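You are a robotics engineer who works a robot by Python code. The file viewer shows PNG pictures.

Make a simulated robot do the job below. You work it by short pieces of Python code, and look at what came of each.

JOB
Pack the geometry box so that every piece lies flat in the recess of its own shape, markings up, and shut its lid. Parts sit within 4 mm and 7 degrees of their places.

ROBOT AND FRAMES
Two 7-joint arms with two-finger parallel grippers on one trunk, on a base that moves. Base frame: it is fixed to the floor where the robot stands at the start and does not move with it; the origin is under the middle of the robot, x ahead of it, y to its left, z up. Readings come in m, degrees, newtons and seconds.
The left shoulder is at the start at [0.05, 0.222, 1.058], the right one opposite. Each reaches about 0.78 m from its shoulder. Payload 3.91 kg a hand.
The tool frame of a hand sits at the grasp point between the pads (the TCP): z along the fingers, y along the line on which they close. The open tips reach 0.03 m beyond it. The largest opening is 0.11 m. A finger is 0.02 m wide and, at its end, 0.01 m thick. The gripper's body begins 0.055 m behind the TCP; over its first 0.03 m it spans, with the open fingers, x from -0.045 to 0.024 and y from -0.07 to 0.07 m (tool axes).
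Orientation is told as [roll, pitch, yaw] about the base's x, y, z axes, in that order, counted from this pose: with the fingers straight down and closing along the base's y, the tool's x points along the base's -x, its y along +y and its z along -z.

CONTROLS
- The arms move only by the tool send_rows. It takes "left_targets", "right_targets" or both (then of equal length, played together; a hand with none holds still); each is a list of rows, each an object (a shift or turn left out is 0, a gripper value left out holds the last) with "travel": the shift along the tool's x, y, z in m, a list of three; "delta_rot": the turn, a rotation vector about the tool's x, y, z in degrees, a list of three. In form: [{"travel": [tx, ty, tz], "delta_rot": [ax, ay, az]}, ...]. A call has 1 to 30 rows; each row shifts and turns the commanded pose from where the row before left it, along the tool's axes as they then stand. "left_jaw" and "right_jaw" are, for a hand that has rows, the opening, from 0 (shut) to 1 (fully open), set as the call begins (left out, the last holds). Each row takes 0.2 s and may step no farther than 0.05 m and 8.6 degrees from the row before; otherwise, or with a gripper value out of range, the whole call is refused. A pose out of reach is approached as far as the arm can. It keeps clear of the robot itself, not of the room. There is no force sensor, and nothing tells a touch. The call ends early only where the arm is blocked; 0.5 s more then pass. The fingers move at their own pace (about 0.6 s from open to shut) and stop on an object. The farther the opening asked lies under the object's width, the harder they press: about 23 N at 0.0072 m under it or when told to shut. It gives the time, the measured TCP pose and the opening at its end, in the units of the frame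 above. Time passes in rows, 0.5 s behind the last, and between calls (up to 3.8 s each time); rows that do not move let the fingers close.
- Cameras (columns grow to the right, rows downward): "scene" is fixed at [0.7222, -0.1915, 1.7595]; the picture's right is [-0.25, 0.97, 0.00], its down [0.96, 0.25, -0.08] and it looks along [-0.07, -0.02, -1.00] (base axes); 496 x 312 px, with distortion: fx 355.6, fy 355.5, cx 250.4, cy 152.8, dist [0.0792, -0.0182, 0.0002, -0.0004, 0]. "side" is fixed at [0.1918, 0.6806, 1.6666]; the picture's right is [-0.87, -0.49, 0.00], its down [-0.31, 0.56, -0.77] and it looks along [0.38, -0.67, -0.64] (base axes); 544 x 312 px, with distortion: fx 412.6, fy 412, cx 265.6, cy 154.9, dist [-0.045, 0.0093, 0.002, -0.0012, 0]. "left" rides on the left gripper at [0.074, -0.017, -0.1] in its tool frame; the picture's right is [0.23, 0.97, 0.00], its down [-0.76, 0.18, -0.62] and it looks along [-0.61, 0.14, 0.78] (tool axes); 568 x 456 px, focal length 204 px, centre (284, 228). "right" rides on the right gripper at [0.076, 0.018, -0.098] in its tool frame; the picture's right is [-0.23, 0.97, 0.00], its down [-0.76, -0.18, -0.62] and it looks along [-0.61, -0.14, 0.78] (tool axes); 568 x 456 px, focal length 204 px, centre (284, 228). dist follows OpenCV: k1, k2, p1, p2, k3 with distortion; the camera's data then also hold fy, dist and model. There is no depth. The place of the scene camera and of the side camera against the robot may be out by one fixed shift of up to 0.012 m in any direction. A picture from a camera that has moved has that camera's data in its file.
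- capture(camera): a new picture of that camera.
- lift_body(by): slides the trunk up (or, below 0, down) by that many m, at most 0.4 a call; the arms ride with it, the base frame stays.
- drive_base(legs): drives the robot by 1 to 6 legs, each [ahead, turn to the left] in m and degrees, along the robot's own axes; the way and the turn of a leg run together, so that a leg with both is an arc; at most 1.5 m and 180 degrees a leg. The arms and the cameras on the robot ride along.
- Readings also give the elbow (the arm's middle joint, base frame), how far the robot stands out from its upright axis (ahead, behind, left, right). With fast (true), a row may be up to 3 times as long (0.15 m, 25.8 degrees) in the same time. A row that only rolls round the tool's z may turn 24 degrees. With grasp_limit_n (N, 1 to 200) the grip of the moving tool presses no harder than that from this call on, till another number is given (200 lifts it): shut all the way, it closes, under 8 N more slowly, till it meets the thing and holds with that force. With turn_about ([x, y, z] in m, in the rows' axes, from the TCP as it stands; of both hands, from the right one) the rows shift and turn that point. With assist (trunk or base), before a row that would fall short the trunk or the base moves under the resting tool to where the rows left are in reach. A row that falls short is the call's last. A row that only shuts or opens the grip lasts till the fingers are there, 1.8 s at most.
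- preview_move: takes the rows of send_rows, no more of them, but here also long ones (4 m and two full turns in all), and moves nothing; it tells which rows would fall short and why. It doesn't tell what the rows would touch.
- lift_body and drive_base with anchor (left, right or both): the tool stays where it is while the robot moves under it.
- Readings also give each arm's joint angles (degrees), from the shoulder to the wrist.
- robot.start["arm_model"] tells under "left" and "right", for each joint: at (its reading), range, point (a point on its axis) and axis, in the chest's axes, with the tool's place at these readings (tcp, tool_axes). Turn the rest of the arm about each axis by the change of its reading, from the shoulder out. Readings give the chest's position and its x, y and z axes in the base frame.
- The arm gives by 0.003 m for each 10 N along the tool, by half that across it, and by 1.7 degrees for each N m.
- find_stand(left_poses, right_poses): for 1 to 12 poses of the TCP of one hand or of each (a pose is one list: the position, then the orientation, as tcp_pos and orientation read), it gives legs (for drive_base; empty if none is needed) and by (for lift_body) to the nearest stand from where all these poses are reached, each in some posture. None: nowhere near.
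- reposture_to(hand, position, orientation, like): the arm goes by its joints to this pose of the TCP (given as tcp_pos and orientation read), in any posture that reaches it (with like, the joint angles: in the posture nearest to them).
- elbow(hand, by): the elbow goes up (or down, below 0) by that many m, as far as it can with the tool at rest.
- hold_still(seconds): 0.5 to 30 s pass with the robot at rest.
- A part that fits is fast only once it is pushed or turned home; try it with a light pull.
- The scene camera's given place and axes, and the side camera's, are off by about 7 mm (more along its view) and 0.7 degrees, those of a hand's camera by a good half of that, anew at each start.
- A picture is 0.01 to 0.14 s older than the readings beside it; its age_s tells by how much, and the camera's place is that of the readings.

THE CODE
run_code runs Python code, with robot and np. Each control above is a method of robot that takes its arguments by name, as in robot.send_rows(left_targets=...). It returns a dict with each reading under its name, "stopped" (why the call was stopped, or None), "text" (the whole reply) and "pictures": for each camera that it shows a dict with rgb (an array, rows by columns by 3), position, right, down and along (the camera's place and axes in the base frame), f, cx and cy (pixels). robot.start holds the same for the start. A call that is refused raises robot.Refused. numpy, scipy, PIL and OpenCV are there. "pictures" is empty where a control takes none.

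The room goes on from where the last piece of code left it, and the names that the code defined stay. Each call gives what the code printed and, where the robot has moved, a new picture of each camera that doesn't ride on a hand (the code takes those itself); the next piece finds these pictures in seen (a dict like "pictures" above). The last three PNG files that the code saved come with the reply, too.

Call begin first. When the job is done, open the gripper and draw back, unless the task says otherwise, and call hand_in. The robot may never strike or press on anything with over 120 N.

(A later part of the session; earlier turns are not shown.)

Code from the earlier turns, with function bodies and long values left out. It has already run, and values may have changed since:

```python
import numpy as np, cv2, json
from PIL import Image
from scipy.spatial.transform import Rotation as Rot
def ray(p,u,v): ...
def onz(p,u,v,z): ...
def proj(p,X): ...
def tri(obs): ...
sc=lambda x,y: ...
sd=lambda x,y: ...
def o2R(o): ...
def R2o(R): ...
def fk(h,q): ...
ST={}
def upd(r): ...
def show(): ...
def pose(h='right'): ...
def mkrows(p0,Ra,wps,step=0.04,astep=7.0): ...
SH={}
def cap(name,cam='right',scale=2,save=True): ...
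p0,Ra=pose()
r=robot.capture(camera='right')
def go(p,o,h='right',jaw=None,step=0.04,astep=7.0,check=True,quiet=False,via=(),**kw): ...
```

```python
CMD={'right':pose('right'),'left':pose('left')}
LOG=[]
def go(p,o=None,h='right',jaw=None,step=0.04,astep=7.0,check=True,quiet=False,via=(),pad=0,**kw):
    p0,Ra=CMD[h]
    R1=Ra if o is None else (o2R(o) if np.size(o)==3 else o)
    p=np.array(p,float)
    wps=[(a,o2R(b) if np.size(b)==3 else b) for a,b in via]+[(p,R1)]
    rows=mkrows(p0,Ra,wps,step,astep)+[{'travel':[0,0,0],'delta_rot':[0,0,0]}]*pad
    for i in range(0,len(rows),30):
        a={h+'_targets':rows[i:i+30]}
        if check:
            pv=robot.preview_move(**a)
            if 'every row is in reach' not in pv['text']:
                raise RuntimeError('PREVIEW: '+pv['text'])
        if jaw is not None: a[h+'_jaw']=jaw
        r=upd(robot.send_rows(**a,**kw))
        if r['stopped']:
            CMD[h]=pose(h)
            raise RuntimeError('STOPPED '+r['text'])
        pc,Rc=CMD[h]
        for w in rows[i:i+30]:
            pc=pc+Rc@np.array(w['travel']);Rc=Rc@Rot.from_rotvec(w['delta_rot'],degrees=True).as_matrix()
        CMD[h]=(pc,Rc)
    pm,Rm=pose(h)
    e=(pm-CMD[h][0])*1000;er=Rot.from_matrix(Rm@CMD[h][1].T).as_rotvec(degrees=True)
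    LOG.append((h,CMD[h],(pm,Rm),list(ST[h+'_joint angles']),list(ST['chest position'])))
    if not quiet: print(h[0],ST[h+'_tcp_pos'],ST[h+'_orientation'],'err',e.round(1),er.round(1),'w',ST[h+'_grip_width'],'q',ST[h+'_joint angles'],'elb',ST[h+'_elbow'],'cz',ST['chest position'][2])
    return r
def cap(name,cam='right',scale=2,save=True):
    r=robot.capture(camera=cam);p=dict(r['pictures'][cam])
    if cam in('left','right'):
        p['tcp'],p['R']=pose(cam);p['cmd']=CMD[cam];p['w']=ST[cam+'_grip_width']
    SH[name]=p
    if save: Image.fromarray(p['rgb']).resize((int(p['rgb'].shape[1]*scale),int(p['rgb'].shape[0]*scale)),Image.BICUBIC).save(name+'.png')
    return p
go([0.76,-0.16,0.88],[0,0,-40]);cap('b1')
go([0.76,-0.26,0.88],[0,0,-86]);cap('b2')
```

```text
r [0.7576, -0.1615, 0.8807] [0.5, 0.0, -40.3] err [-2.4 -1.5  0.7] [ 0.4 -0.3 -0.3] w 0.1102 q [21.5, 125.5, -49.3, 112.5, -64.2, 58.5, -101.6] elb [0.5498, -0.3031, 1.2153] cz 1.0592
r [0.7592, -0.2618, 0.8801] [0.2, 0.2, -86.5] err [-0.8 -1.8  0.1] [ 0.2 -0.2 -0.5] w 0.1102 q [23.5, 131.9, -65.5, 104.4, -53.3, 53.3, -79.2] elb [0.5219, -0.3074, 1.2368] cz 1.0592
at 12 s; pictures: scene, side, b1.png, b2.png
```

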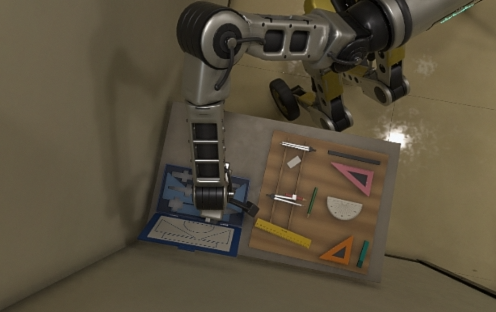

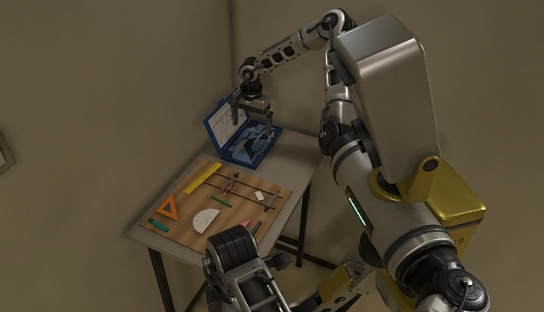

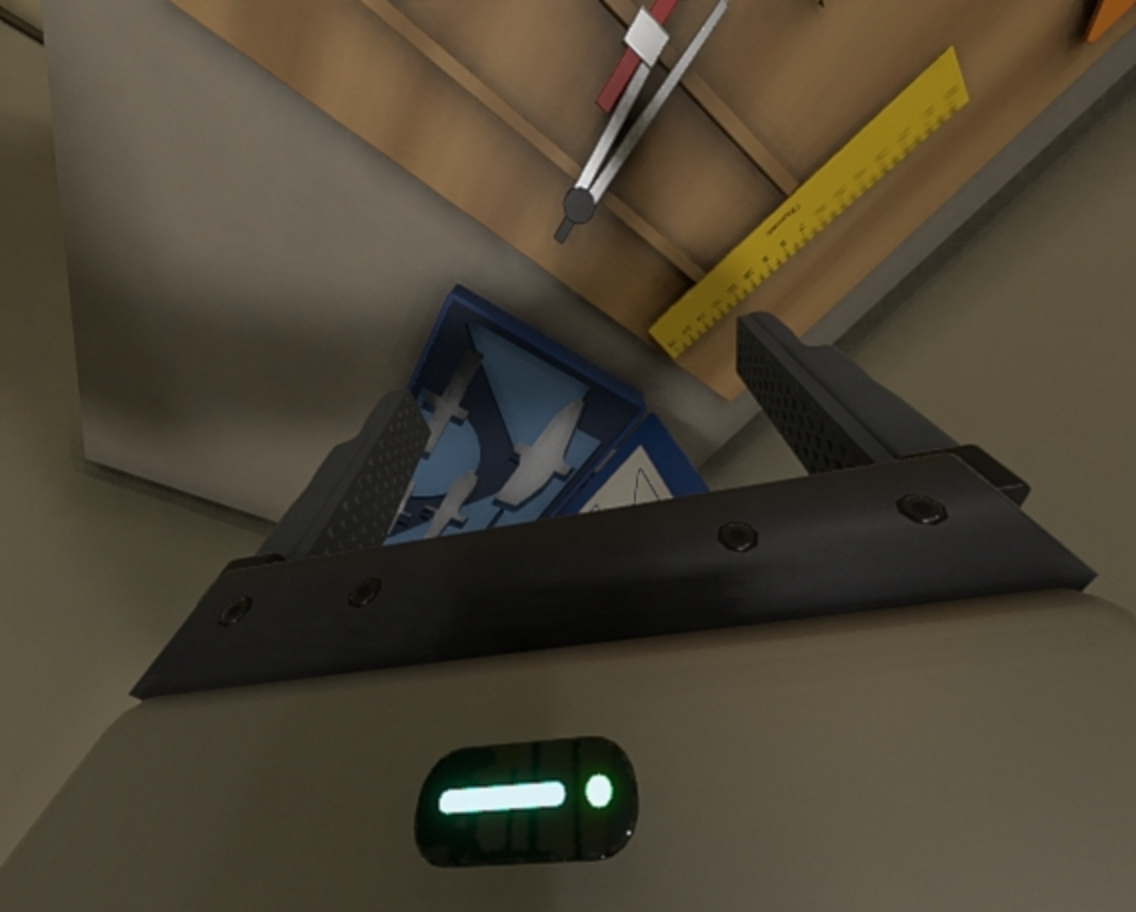

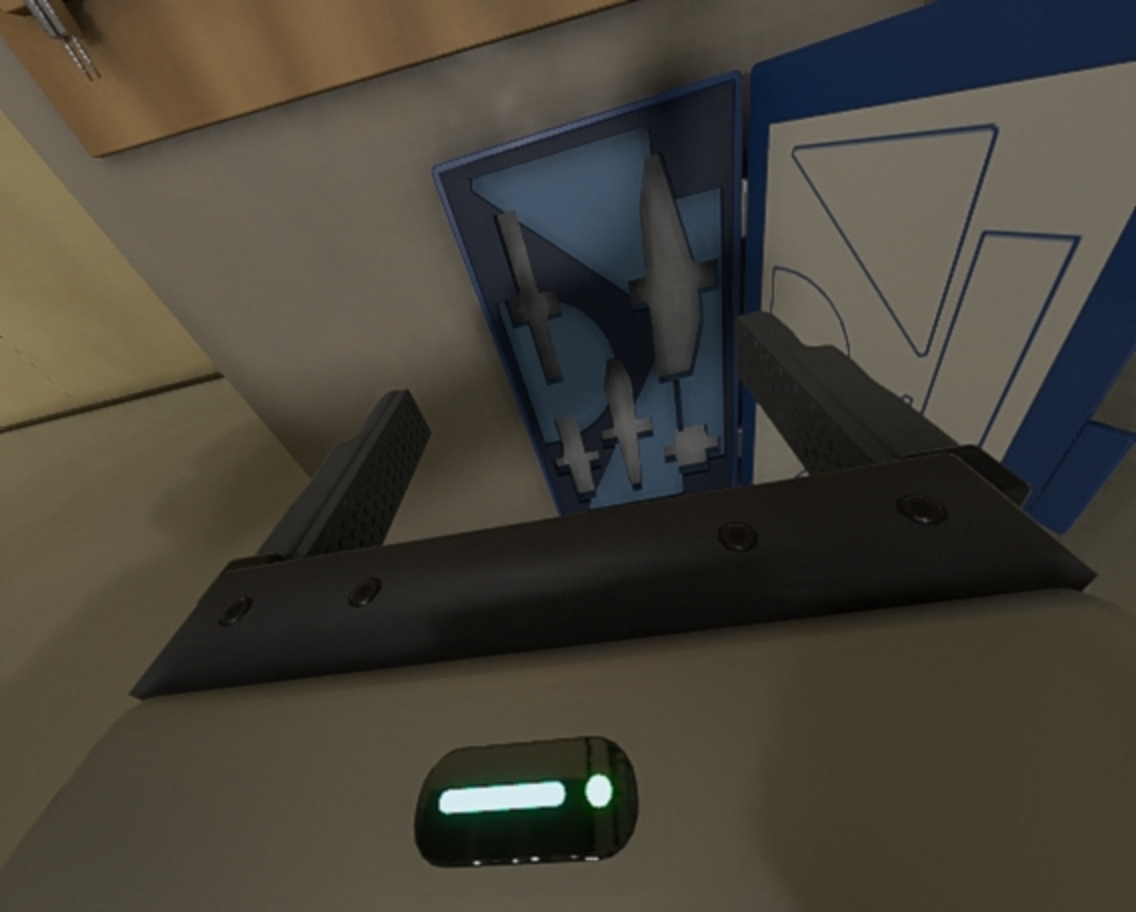

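```python
go([0.775,-0.30,0.84],[0,0,-86]);cap('b3')
go([0.775,-0.36,0.84],[0,0,-86]);cap('b4')
go([0.73,-0.33,0.84],[0,0,-176]);cap('b5')
go([0.72,-0.25,0.84],[0,0,-176]);cap('b6')
```

```text
r [0.7726, -0.3001, 0.8396] [0.2, 0.2, -86.2] err [-2.4 -0.1 -0.4] [ 0.2 -0.2 -0.2] w 0.1102 q [25.4, 125.3, -73.0, 96.1, -53.7, 50.7, -86.0] elb [0.5415, -0.3154, 1.2034] cz 1.0592
r [0.7727, -0.3608, 0.8401] [0.3, 0.2, -86.2] err [-2.3 -0.8  0.1] [ 0.2 -0.3 -0.2] w 0.1102 q [31.0, 124.1, -81.0, 86.3, -49.7, 53.7, -98.0] elb [0.535, -0.3287, 1.1909] cz 1.0592
r [0.7283, -0.3304, 0.8416] [0.2, 0.1, -176.5] err [-1.7 -0.4  1.6] [-0.2 -0.1 -0.5] w 0.1102 q [7.6, 134.2, -79.0, 101.8, -26.6, 36.7, -19.3] elb [0.5495, -0.2679, 1.2484] cz 1.0588
r [0.718, -0.2498, 0.8415] [0.4, 0.2, -176.2] err [-2.   0.2  1.5] [-0.4 -0.2 -0.2] w 0.1102 q [-2.4, 139.8, -66.9, 114.9, -27.0, 28.8, -7.4] elb [0.5641, -0.2275, 1.2752] cz 1.0588
at 17 s; pictures: scene, side, b4.png, b5.png, b6.png
```

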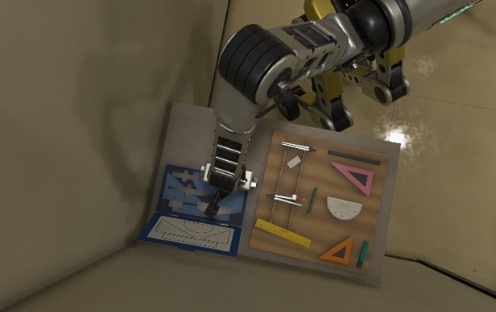

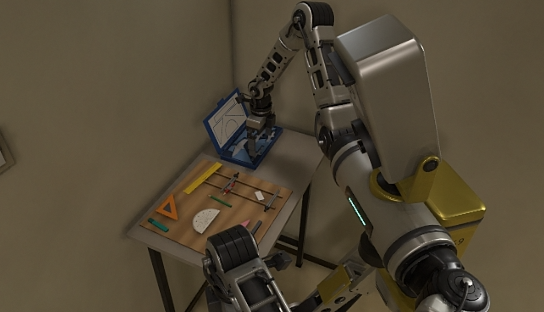

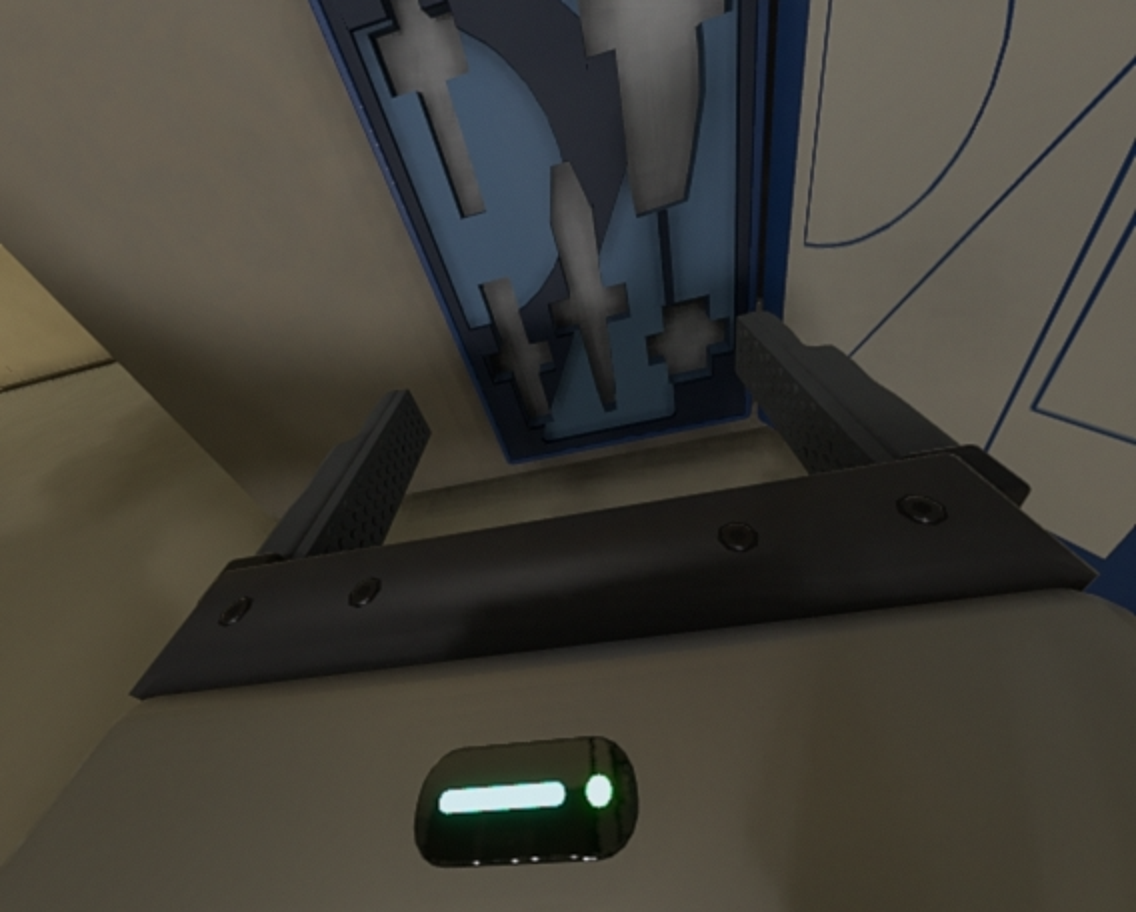

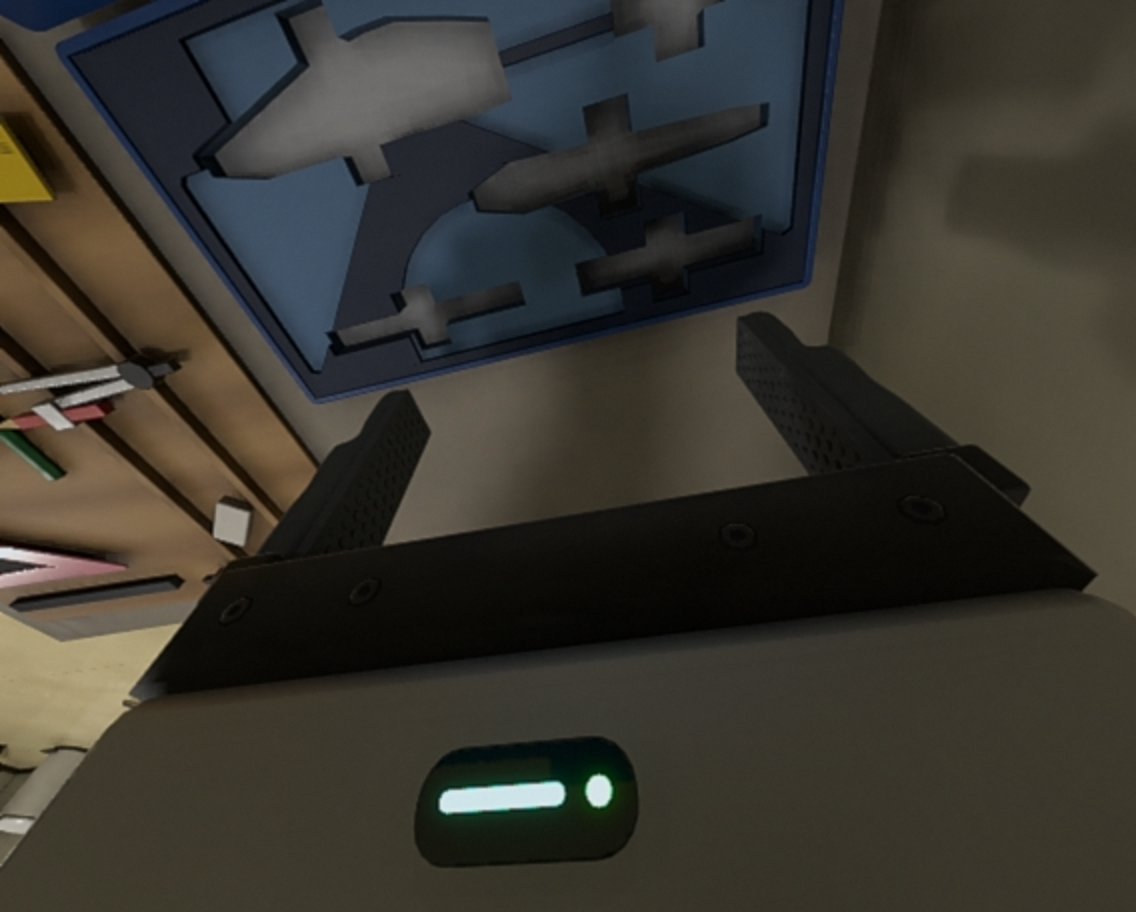

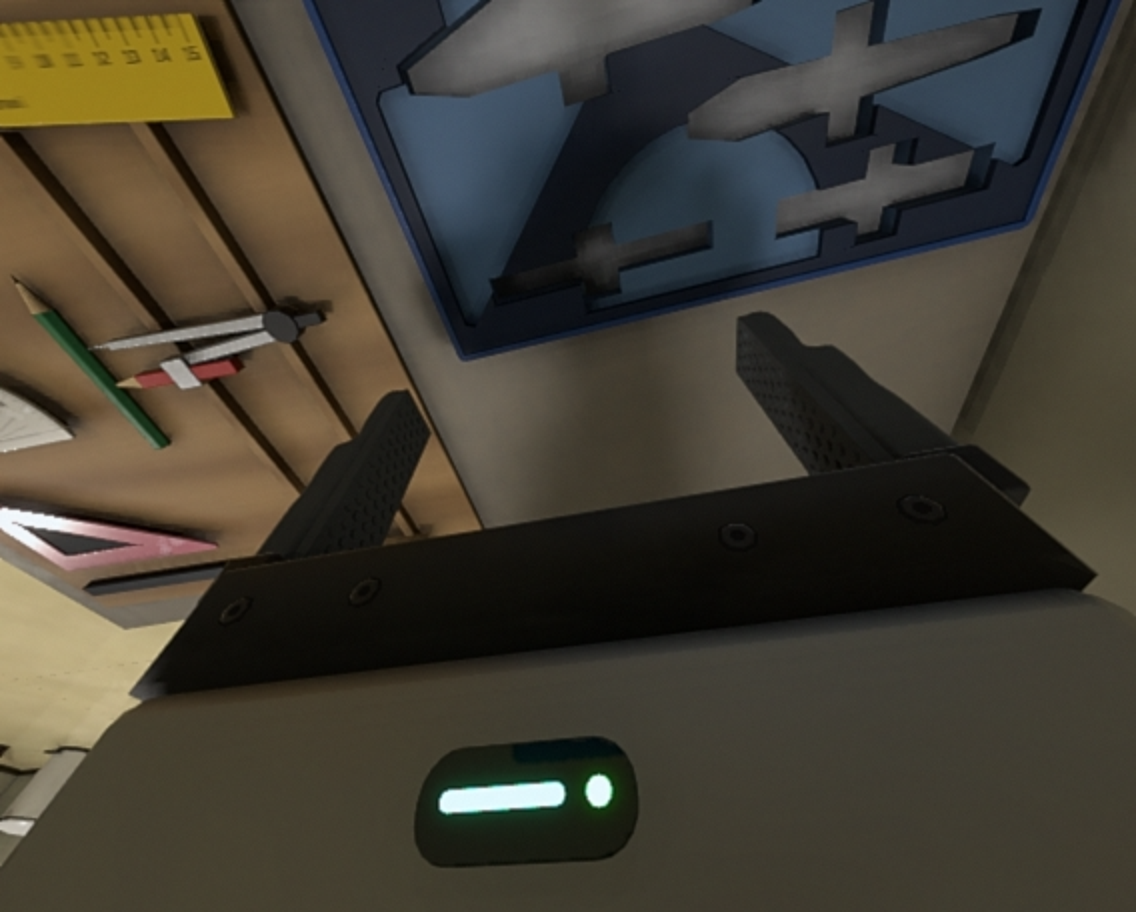

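```python
from PIL import ImageDraw
TH=np.radians(4.2)
def RZ(deg): return Rot.from_euler('z',deg,degrees=True).as_matrix()
def T2B(P):
    P=np.array(P,float);return P@RZ(np.degrees(TH)).T
def B2T(P):
    P=np.array(P,float);return P@RZ(np.degrees(TH))
def orthoarr(p,z,u0,u1,v0,v1,res=0.00025,gain=1.0,gamma=1.0):
    us=np.arange(u0,u1,res)+res/2;vs=np.arange(v0,v1,res)+res/2
    U,V=np.meshgrid(us,vs,indexing='ij')
    X=T2B(np.stack([U.ravel(),V.ravel(),np.full(U.size,z)],1))
    uv=proj(p,X).astype(np.float32)
    im=cv2.remap(np.ascontiguousarray(p['rgb']),uv[:,0].reshape(U.shape),uv[:,1].reshape(U.shape),cv2.INTER_CUBIC)
    if gain!=1 or gamma!=1: im=(np.clip(im/255.*gain,0,1)**gamma*255).astype(np.uint8)
    return im
def ortho(p,z,u0,u1,v0,v1,res=0.00025,gain=1.0,gamma=1.0,polys=(),tick=0.01,name=None):
    I=Image.fromarray(orthoarr(p,z,u0,u1,v0,v1,res,gain,gamma));d=ImageDraw.Draw(I)
    for u in np.arange(np.ceil(u0/tick)*tick,u1,tick):
        y=(u-u0)/res;d.line([(0,y),(8,y)],fill='yellow');d.text((10,y-5),'%d'%round(u*1000),fill='yellow')
    for v in np.arange(np.ceil(v0/tick)*tick,v1,tick):
        x=(v-v0)/res;d.line([(x,0),(x,8)],fill='yellow');d.text((x-10,10),'%d'%round(v*1000),fill='yellow')
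    for P,c in polys:
        q=[((a[1]-v0)/res-.5,(a[0]-u0)/res-.5) for a in P];d.line(q+[q[0]],fill=c)
    if name: I.save(name+'.png')
    return I
print(B2T([[0.723,-0.194,0.77],[0.74,-0.4266,0.77]]))
for n in('b3','b5','b6'): ortho(SH[n],0.768,0.69,0.86,-0.50,-0.23,res=0.0002,gain=1.8,name='o'+n)
```

```text
[[ 0.70685016 -0.24643023  0.77      ]
 [ 0.7067693  -0.47965062  0.77      ]]
at 17 s; pictures: ob3.png, ob5.png, ob6.png
```

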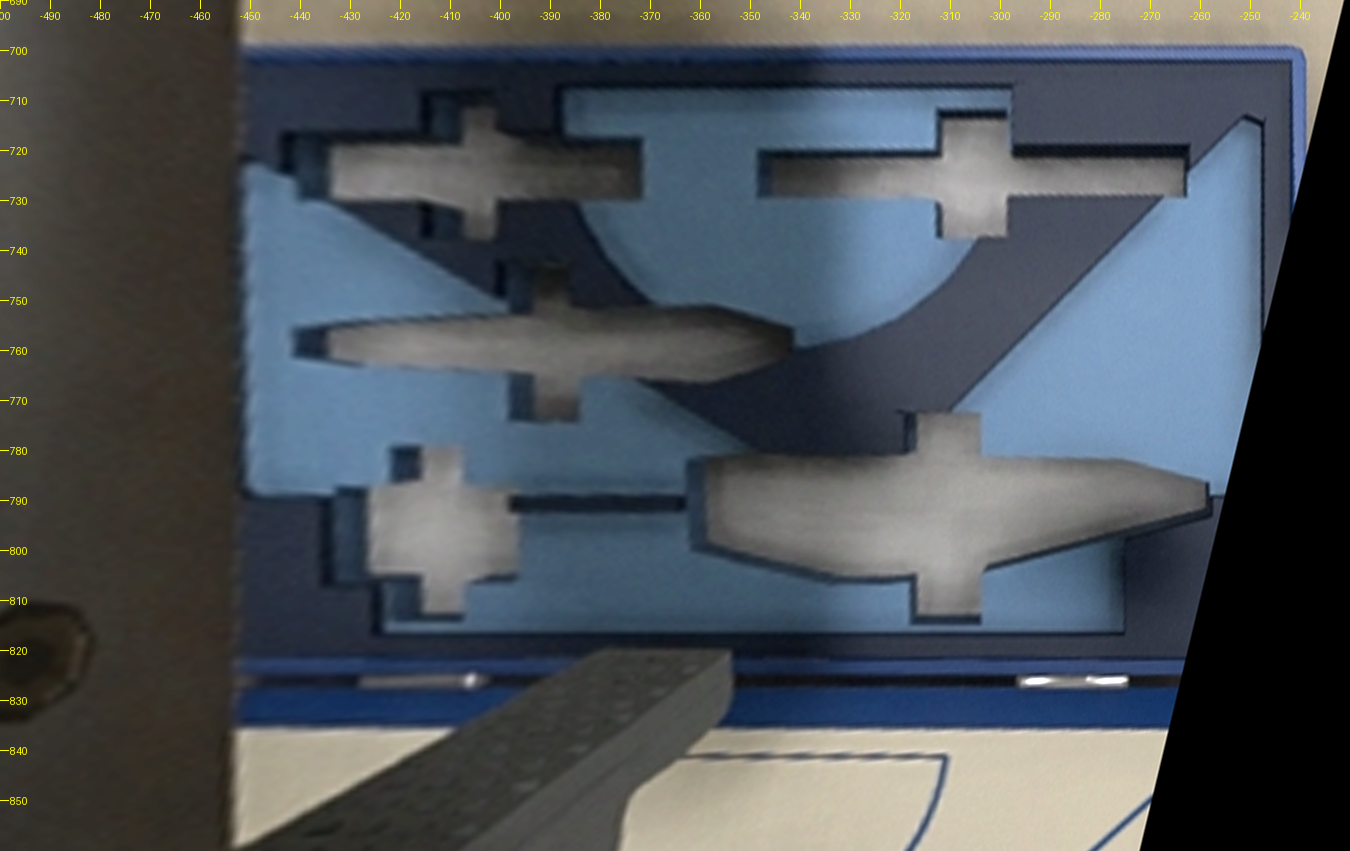

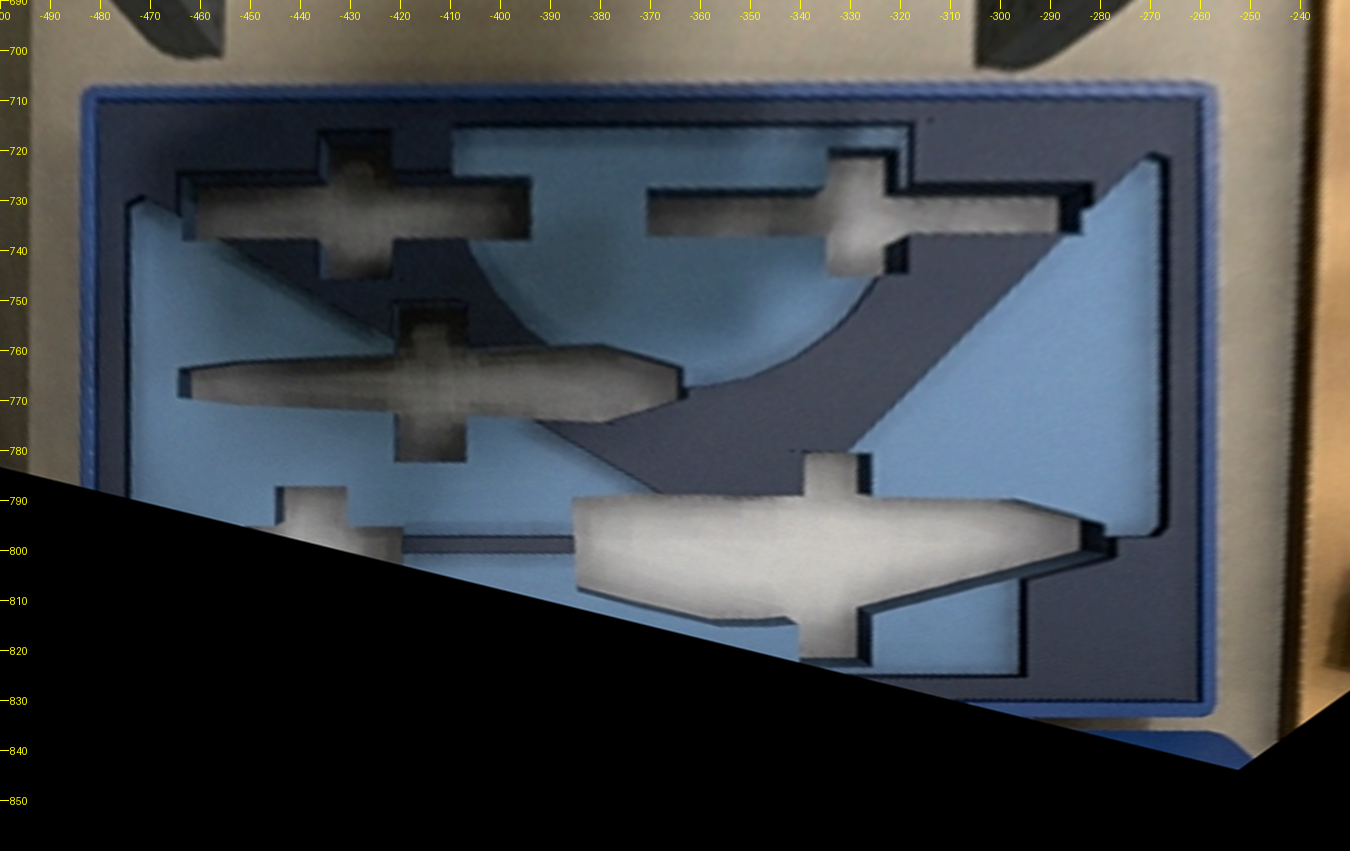

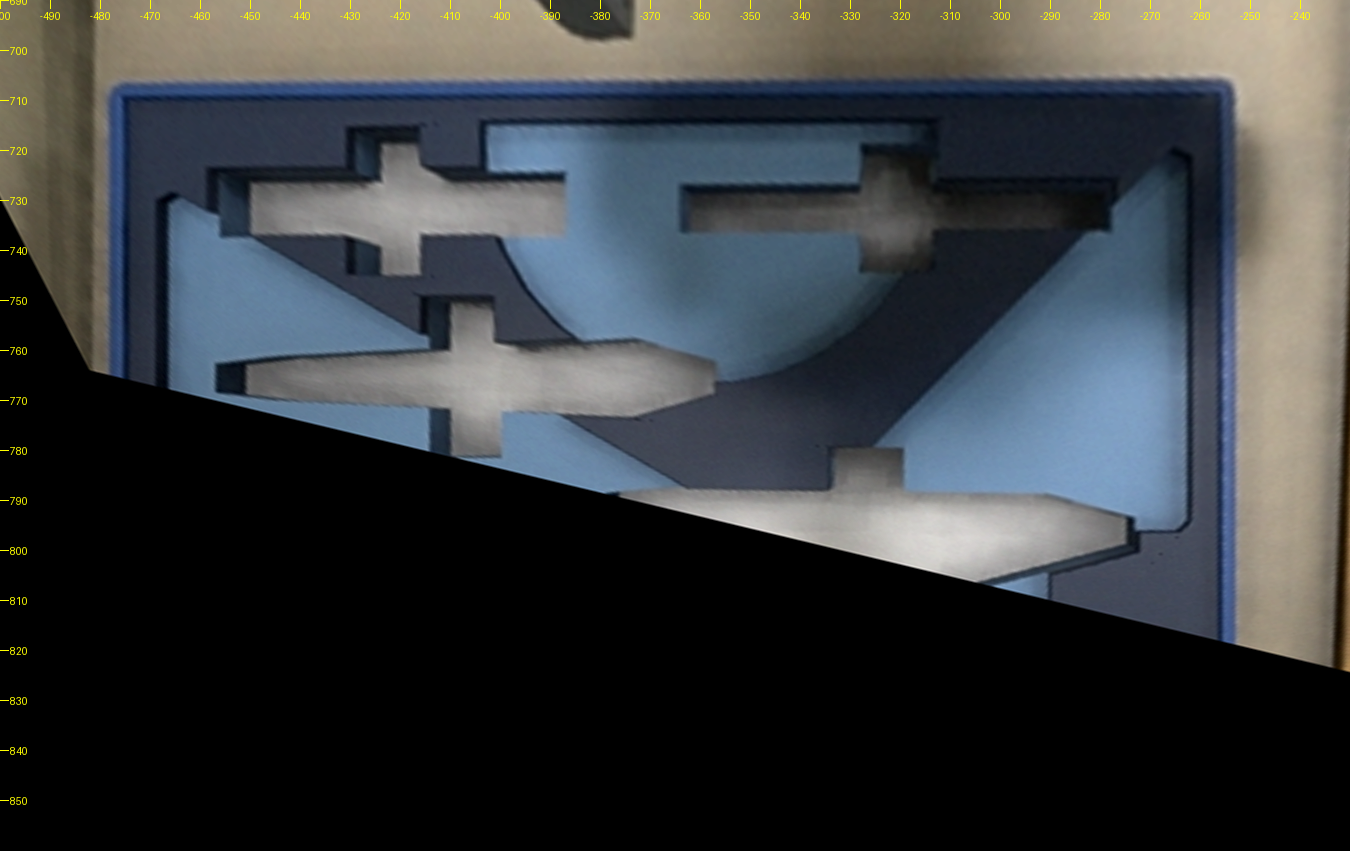

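```python
go([0.74,-0.24,0.85],[0,0,-176]);
go([0.76,-0.05,0.86],[0,0,-176]);cap('c1',save=False)
go([0.74,0.06,0.85],[0,0,-176]);cap('c2',save=False)
go([0.76,0.06,0.85],[20,0,-176]);cap('c3',save=False)
go([0.76,0.02,0.85],[-20,0,-176]);cap('c4')
go([0.76,0.04,0.85],[0,20,-176]);cap('c5')
go([0.78,0.0,0.86],[0,0,-86]);cap('c6')
```

```text
r [0.739, -0.2401, 0.8496] [0.4, 0.0, -176.2] err [-1.  -0.1 -0.4] [-0.4 -0.  -0.2] w 0.1102 q [-3.9, 139.6, -62.9, 111.2, -26.1, 32.6, -6.0] elb [0.5672, -0.2253, 1.2717] cz 1.0588
r [0.7584, -0.0505, 0.861] [0.1, 0.0, -176.2] err [-1.6 -0.5  1. ] [-0.1 -0.  -0.2] w 0.1102 q [-16.9, 137.1, -21.7, 113.6, -48.9, 41.7, 43.1] elb [0.6058, -0.1842, 1.2569] cz 1.059
r [0.7387, 0.0586, 0.8509] [0.1, 0.1, -176.2] err [-1.3 -1.4  0.9] [-0.1 -0.1 -0.2] w 0.1102 q [-34.0, 135.3, 6.9, 110.7, -59.7, 48.7, 66.9] elb [0.6477, -0.1417, 1.224] cz 1.0585
r [0.7592, 0.0589, 0.8511] [19.9, 0.2, -176.2] err [-0.8 -1.1  1.1] [ 0.1 -0.2 -0.2] w 0.1102 q [-47.6, 141.4, 19.2, 99.2, -64.1, 69.2, 72.2] elb [0.6669, -0.0873, 1.2027] cz 1.0588
r [0.7585, 0.0197, 0.8507] [-20.0, 0.4, -175.9] err [-1.5 -0.3  0.7] [ 0.  -0.4  0.1] w 0.1102 q [-14.9, 81.6, 15.1, 112.3, -87.7, 75.7, 59.4] elb [0.6215, -0.2984, 1.0153] cz 1.0581
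r [0.7582, 0.039, 0.85] [0.1, 20.2, -176.1] err [-1.8 -1.  -0. ] [-0.1 -0.2 -0.1] w 0.1102 q [-32.2, 116.8, 14.2, 123.0, -104.0, 60.3, 93.7] elb [0.6539, -0.2202, 1.1631] cz 1.0589
r [0.7776, -0.0017, 0.8615] [0.3, 0.2, -86.0] err [-2.4 -1.7  1.5] [ 0.2 -0.3 -0. ] w 0.1102 q [-27.3, 110.7, 12.5, 106.9, -76.5, 69.3, -27.8] elb [0.6476, -0.2407, 1.147] cz 1.0589
at 28 s; pictures: scene, side, c4.png, c5.png, c6.png
```

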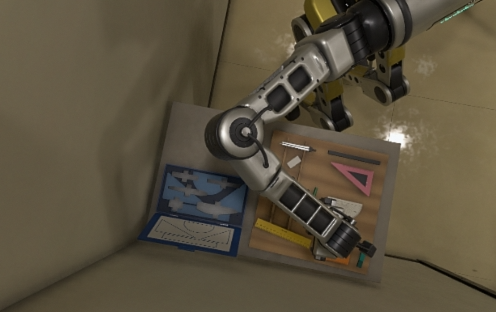

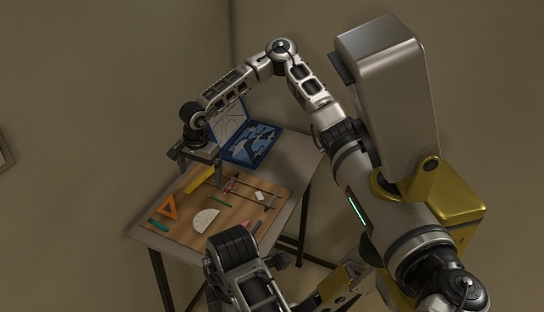

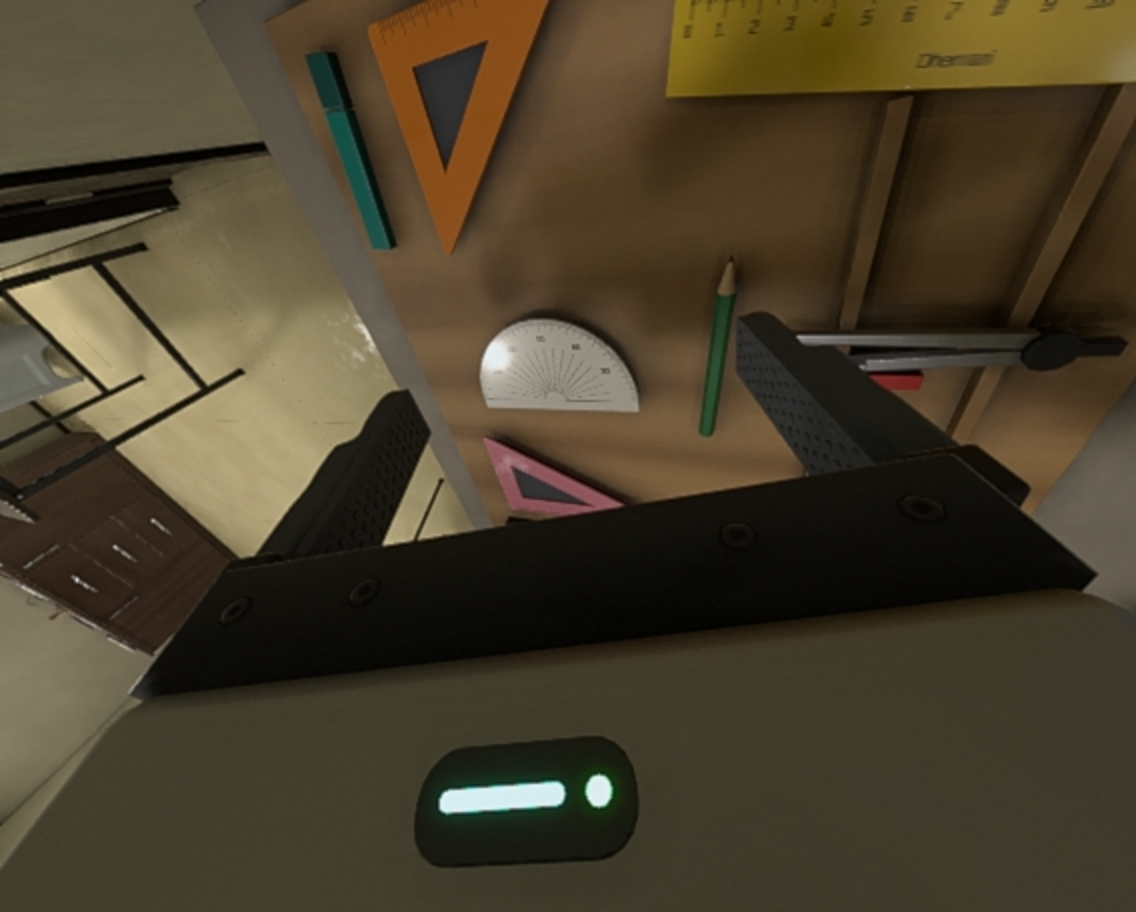

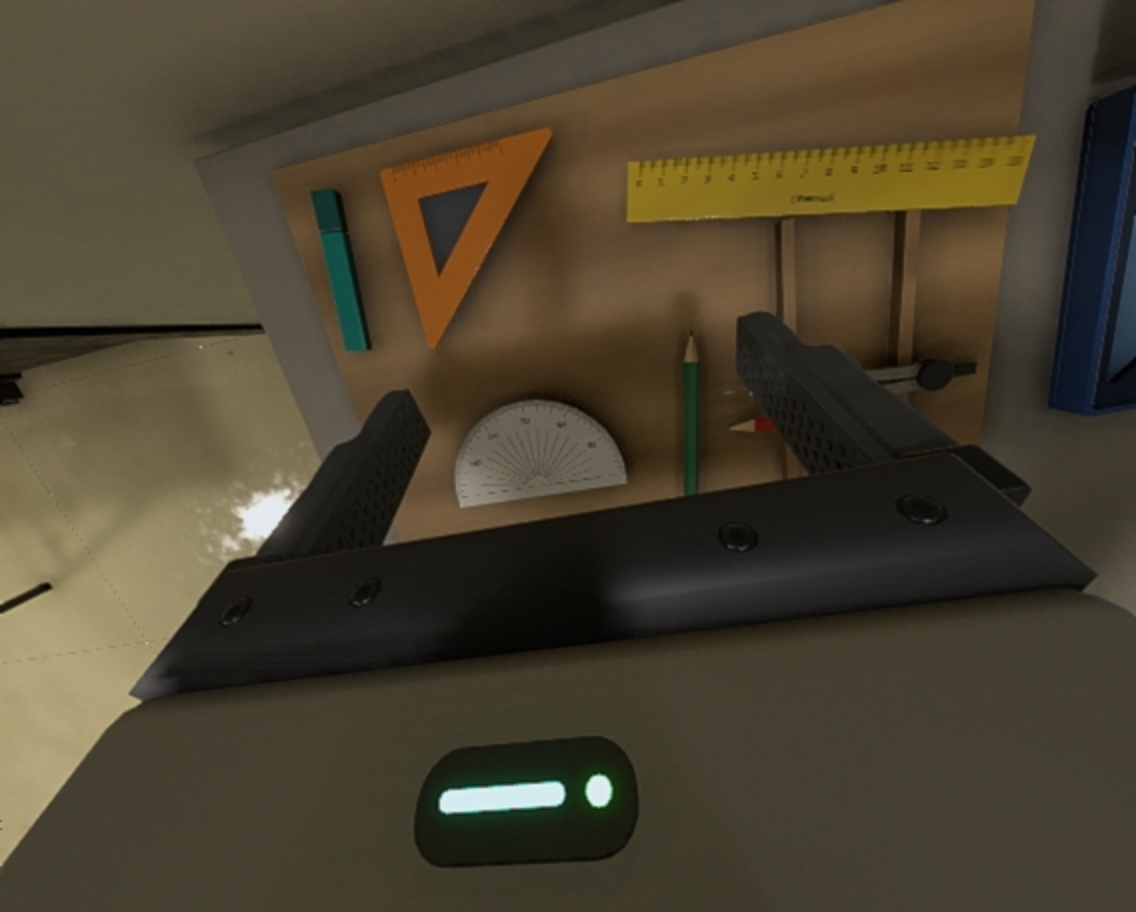

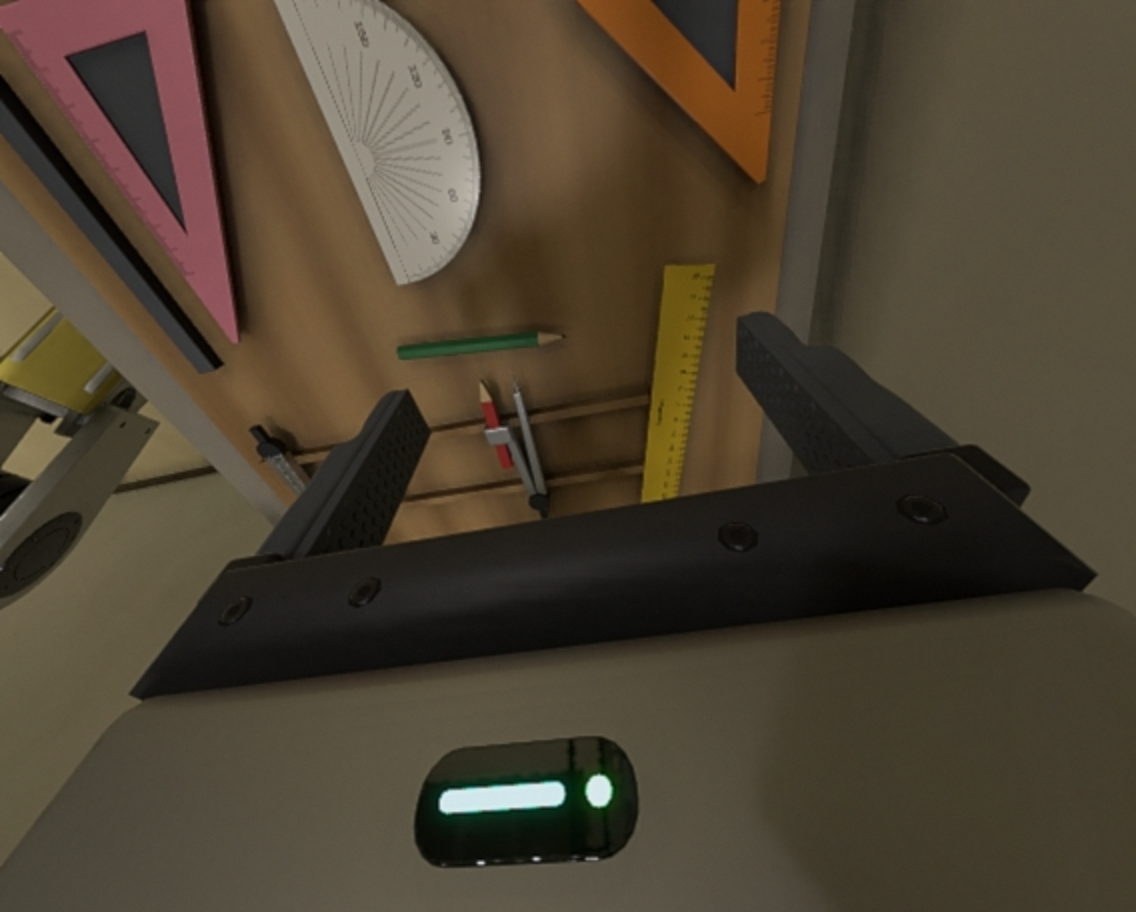

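```python
go([0.78,0.02,0.85],[0,-20,-86]);cap('c7',save=False)
go([0.80,0.06,0.85],[0,20,4]);cap('c8',save=False)
go([0.84,0.10,0.84],[0,0,4]);cap('c9')
go([0.76,0.03,0.85],[0,0,60]);cap('c10',save=False)
go([0.80,-0.06,0.83],[0,0,4]);cap('c11')
go([0.68,-0.05,0.84],[0,0,4]);cap('c12')
```

```text
r [0.7789, 0.0178, 0.8515] [0.2, -19.9, -86.1] err [-1.1 -2.2  1.5] [ 0.1 -0.2 -0. ] w 0.1102 q [-45.6, 132.0, 19.0, 99.9, -71.4, 73.1, -20.7] elb [0.6726, -0.1357, 1.1906] cz 1.0589
r [0.7971, 0.0592, 0.8511] [0.2, 20.0, 4.3] err [-2.9 -0.8  1.1] [0.2 0.  0.2] w 0.1102 q [-59.3, 126.4, 33.7, 77.3, -48.4, 79.4, -135.2] elb [0.6922, -0.14, 1.1374] cz 1.0585
r [0.8369, 0.0989, 0.8405] [0.1, -0.1, 4.2] err [-3.1 -1.1  0.5] [ 0.1 -0.1  0.2] w 0.1102 q [-57.7, 132.1, 31.0, 80.9, -60.7, 62.6, -125.1] elb [0.6905, -0.1142, 1.156] cz 1.0585
r [0.7571, 0.0288, 0.8503] [-0.2, -0.2, 60.1] err [-2.9 -1.2  0.3] [ 0.1 -0.3  0.1] w 0.1102 q [-38.2, 112.3, 23.3, 109.6, -78.6, 68.5, -166.5] elb [0.658, -0.2228, 1.1446] cz 1.0585
r [0.7983, -0.0613, 0.8306] [0.1, -0.1, 3.8] err [-1.7 -1.3  0.6] [ 0.1 -0.1 -0.2] w 0.1102 q [-16.9, 87.4, 11.8, 103.6, -93.7, 85.5, -126.1] elb [0.6266, -0.2935, 1.0451] cz 1.0585
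r [0.6784, -0.0513, 0.8397] [-0.1, -0.3, 4.0] err [-1.6 -1.3 -0.3] [-0.1 -0.3 -0. ] w 0.1102 q [-30.4, 69.7, 33.9, 131.8, -102.3, 102.7, -109.9] elb [0.5825, -0.3167, 0.9717] cz 1.0585
at 39 s; pictures: scene, side, c9.png, c11.png, c12.png
```

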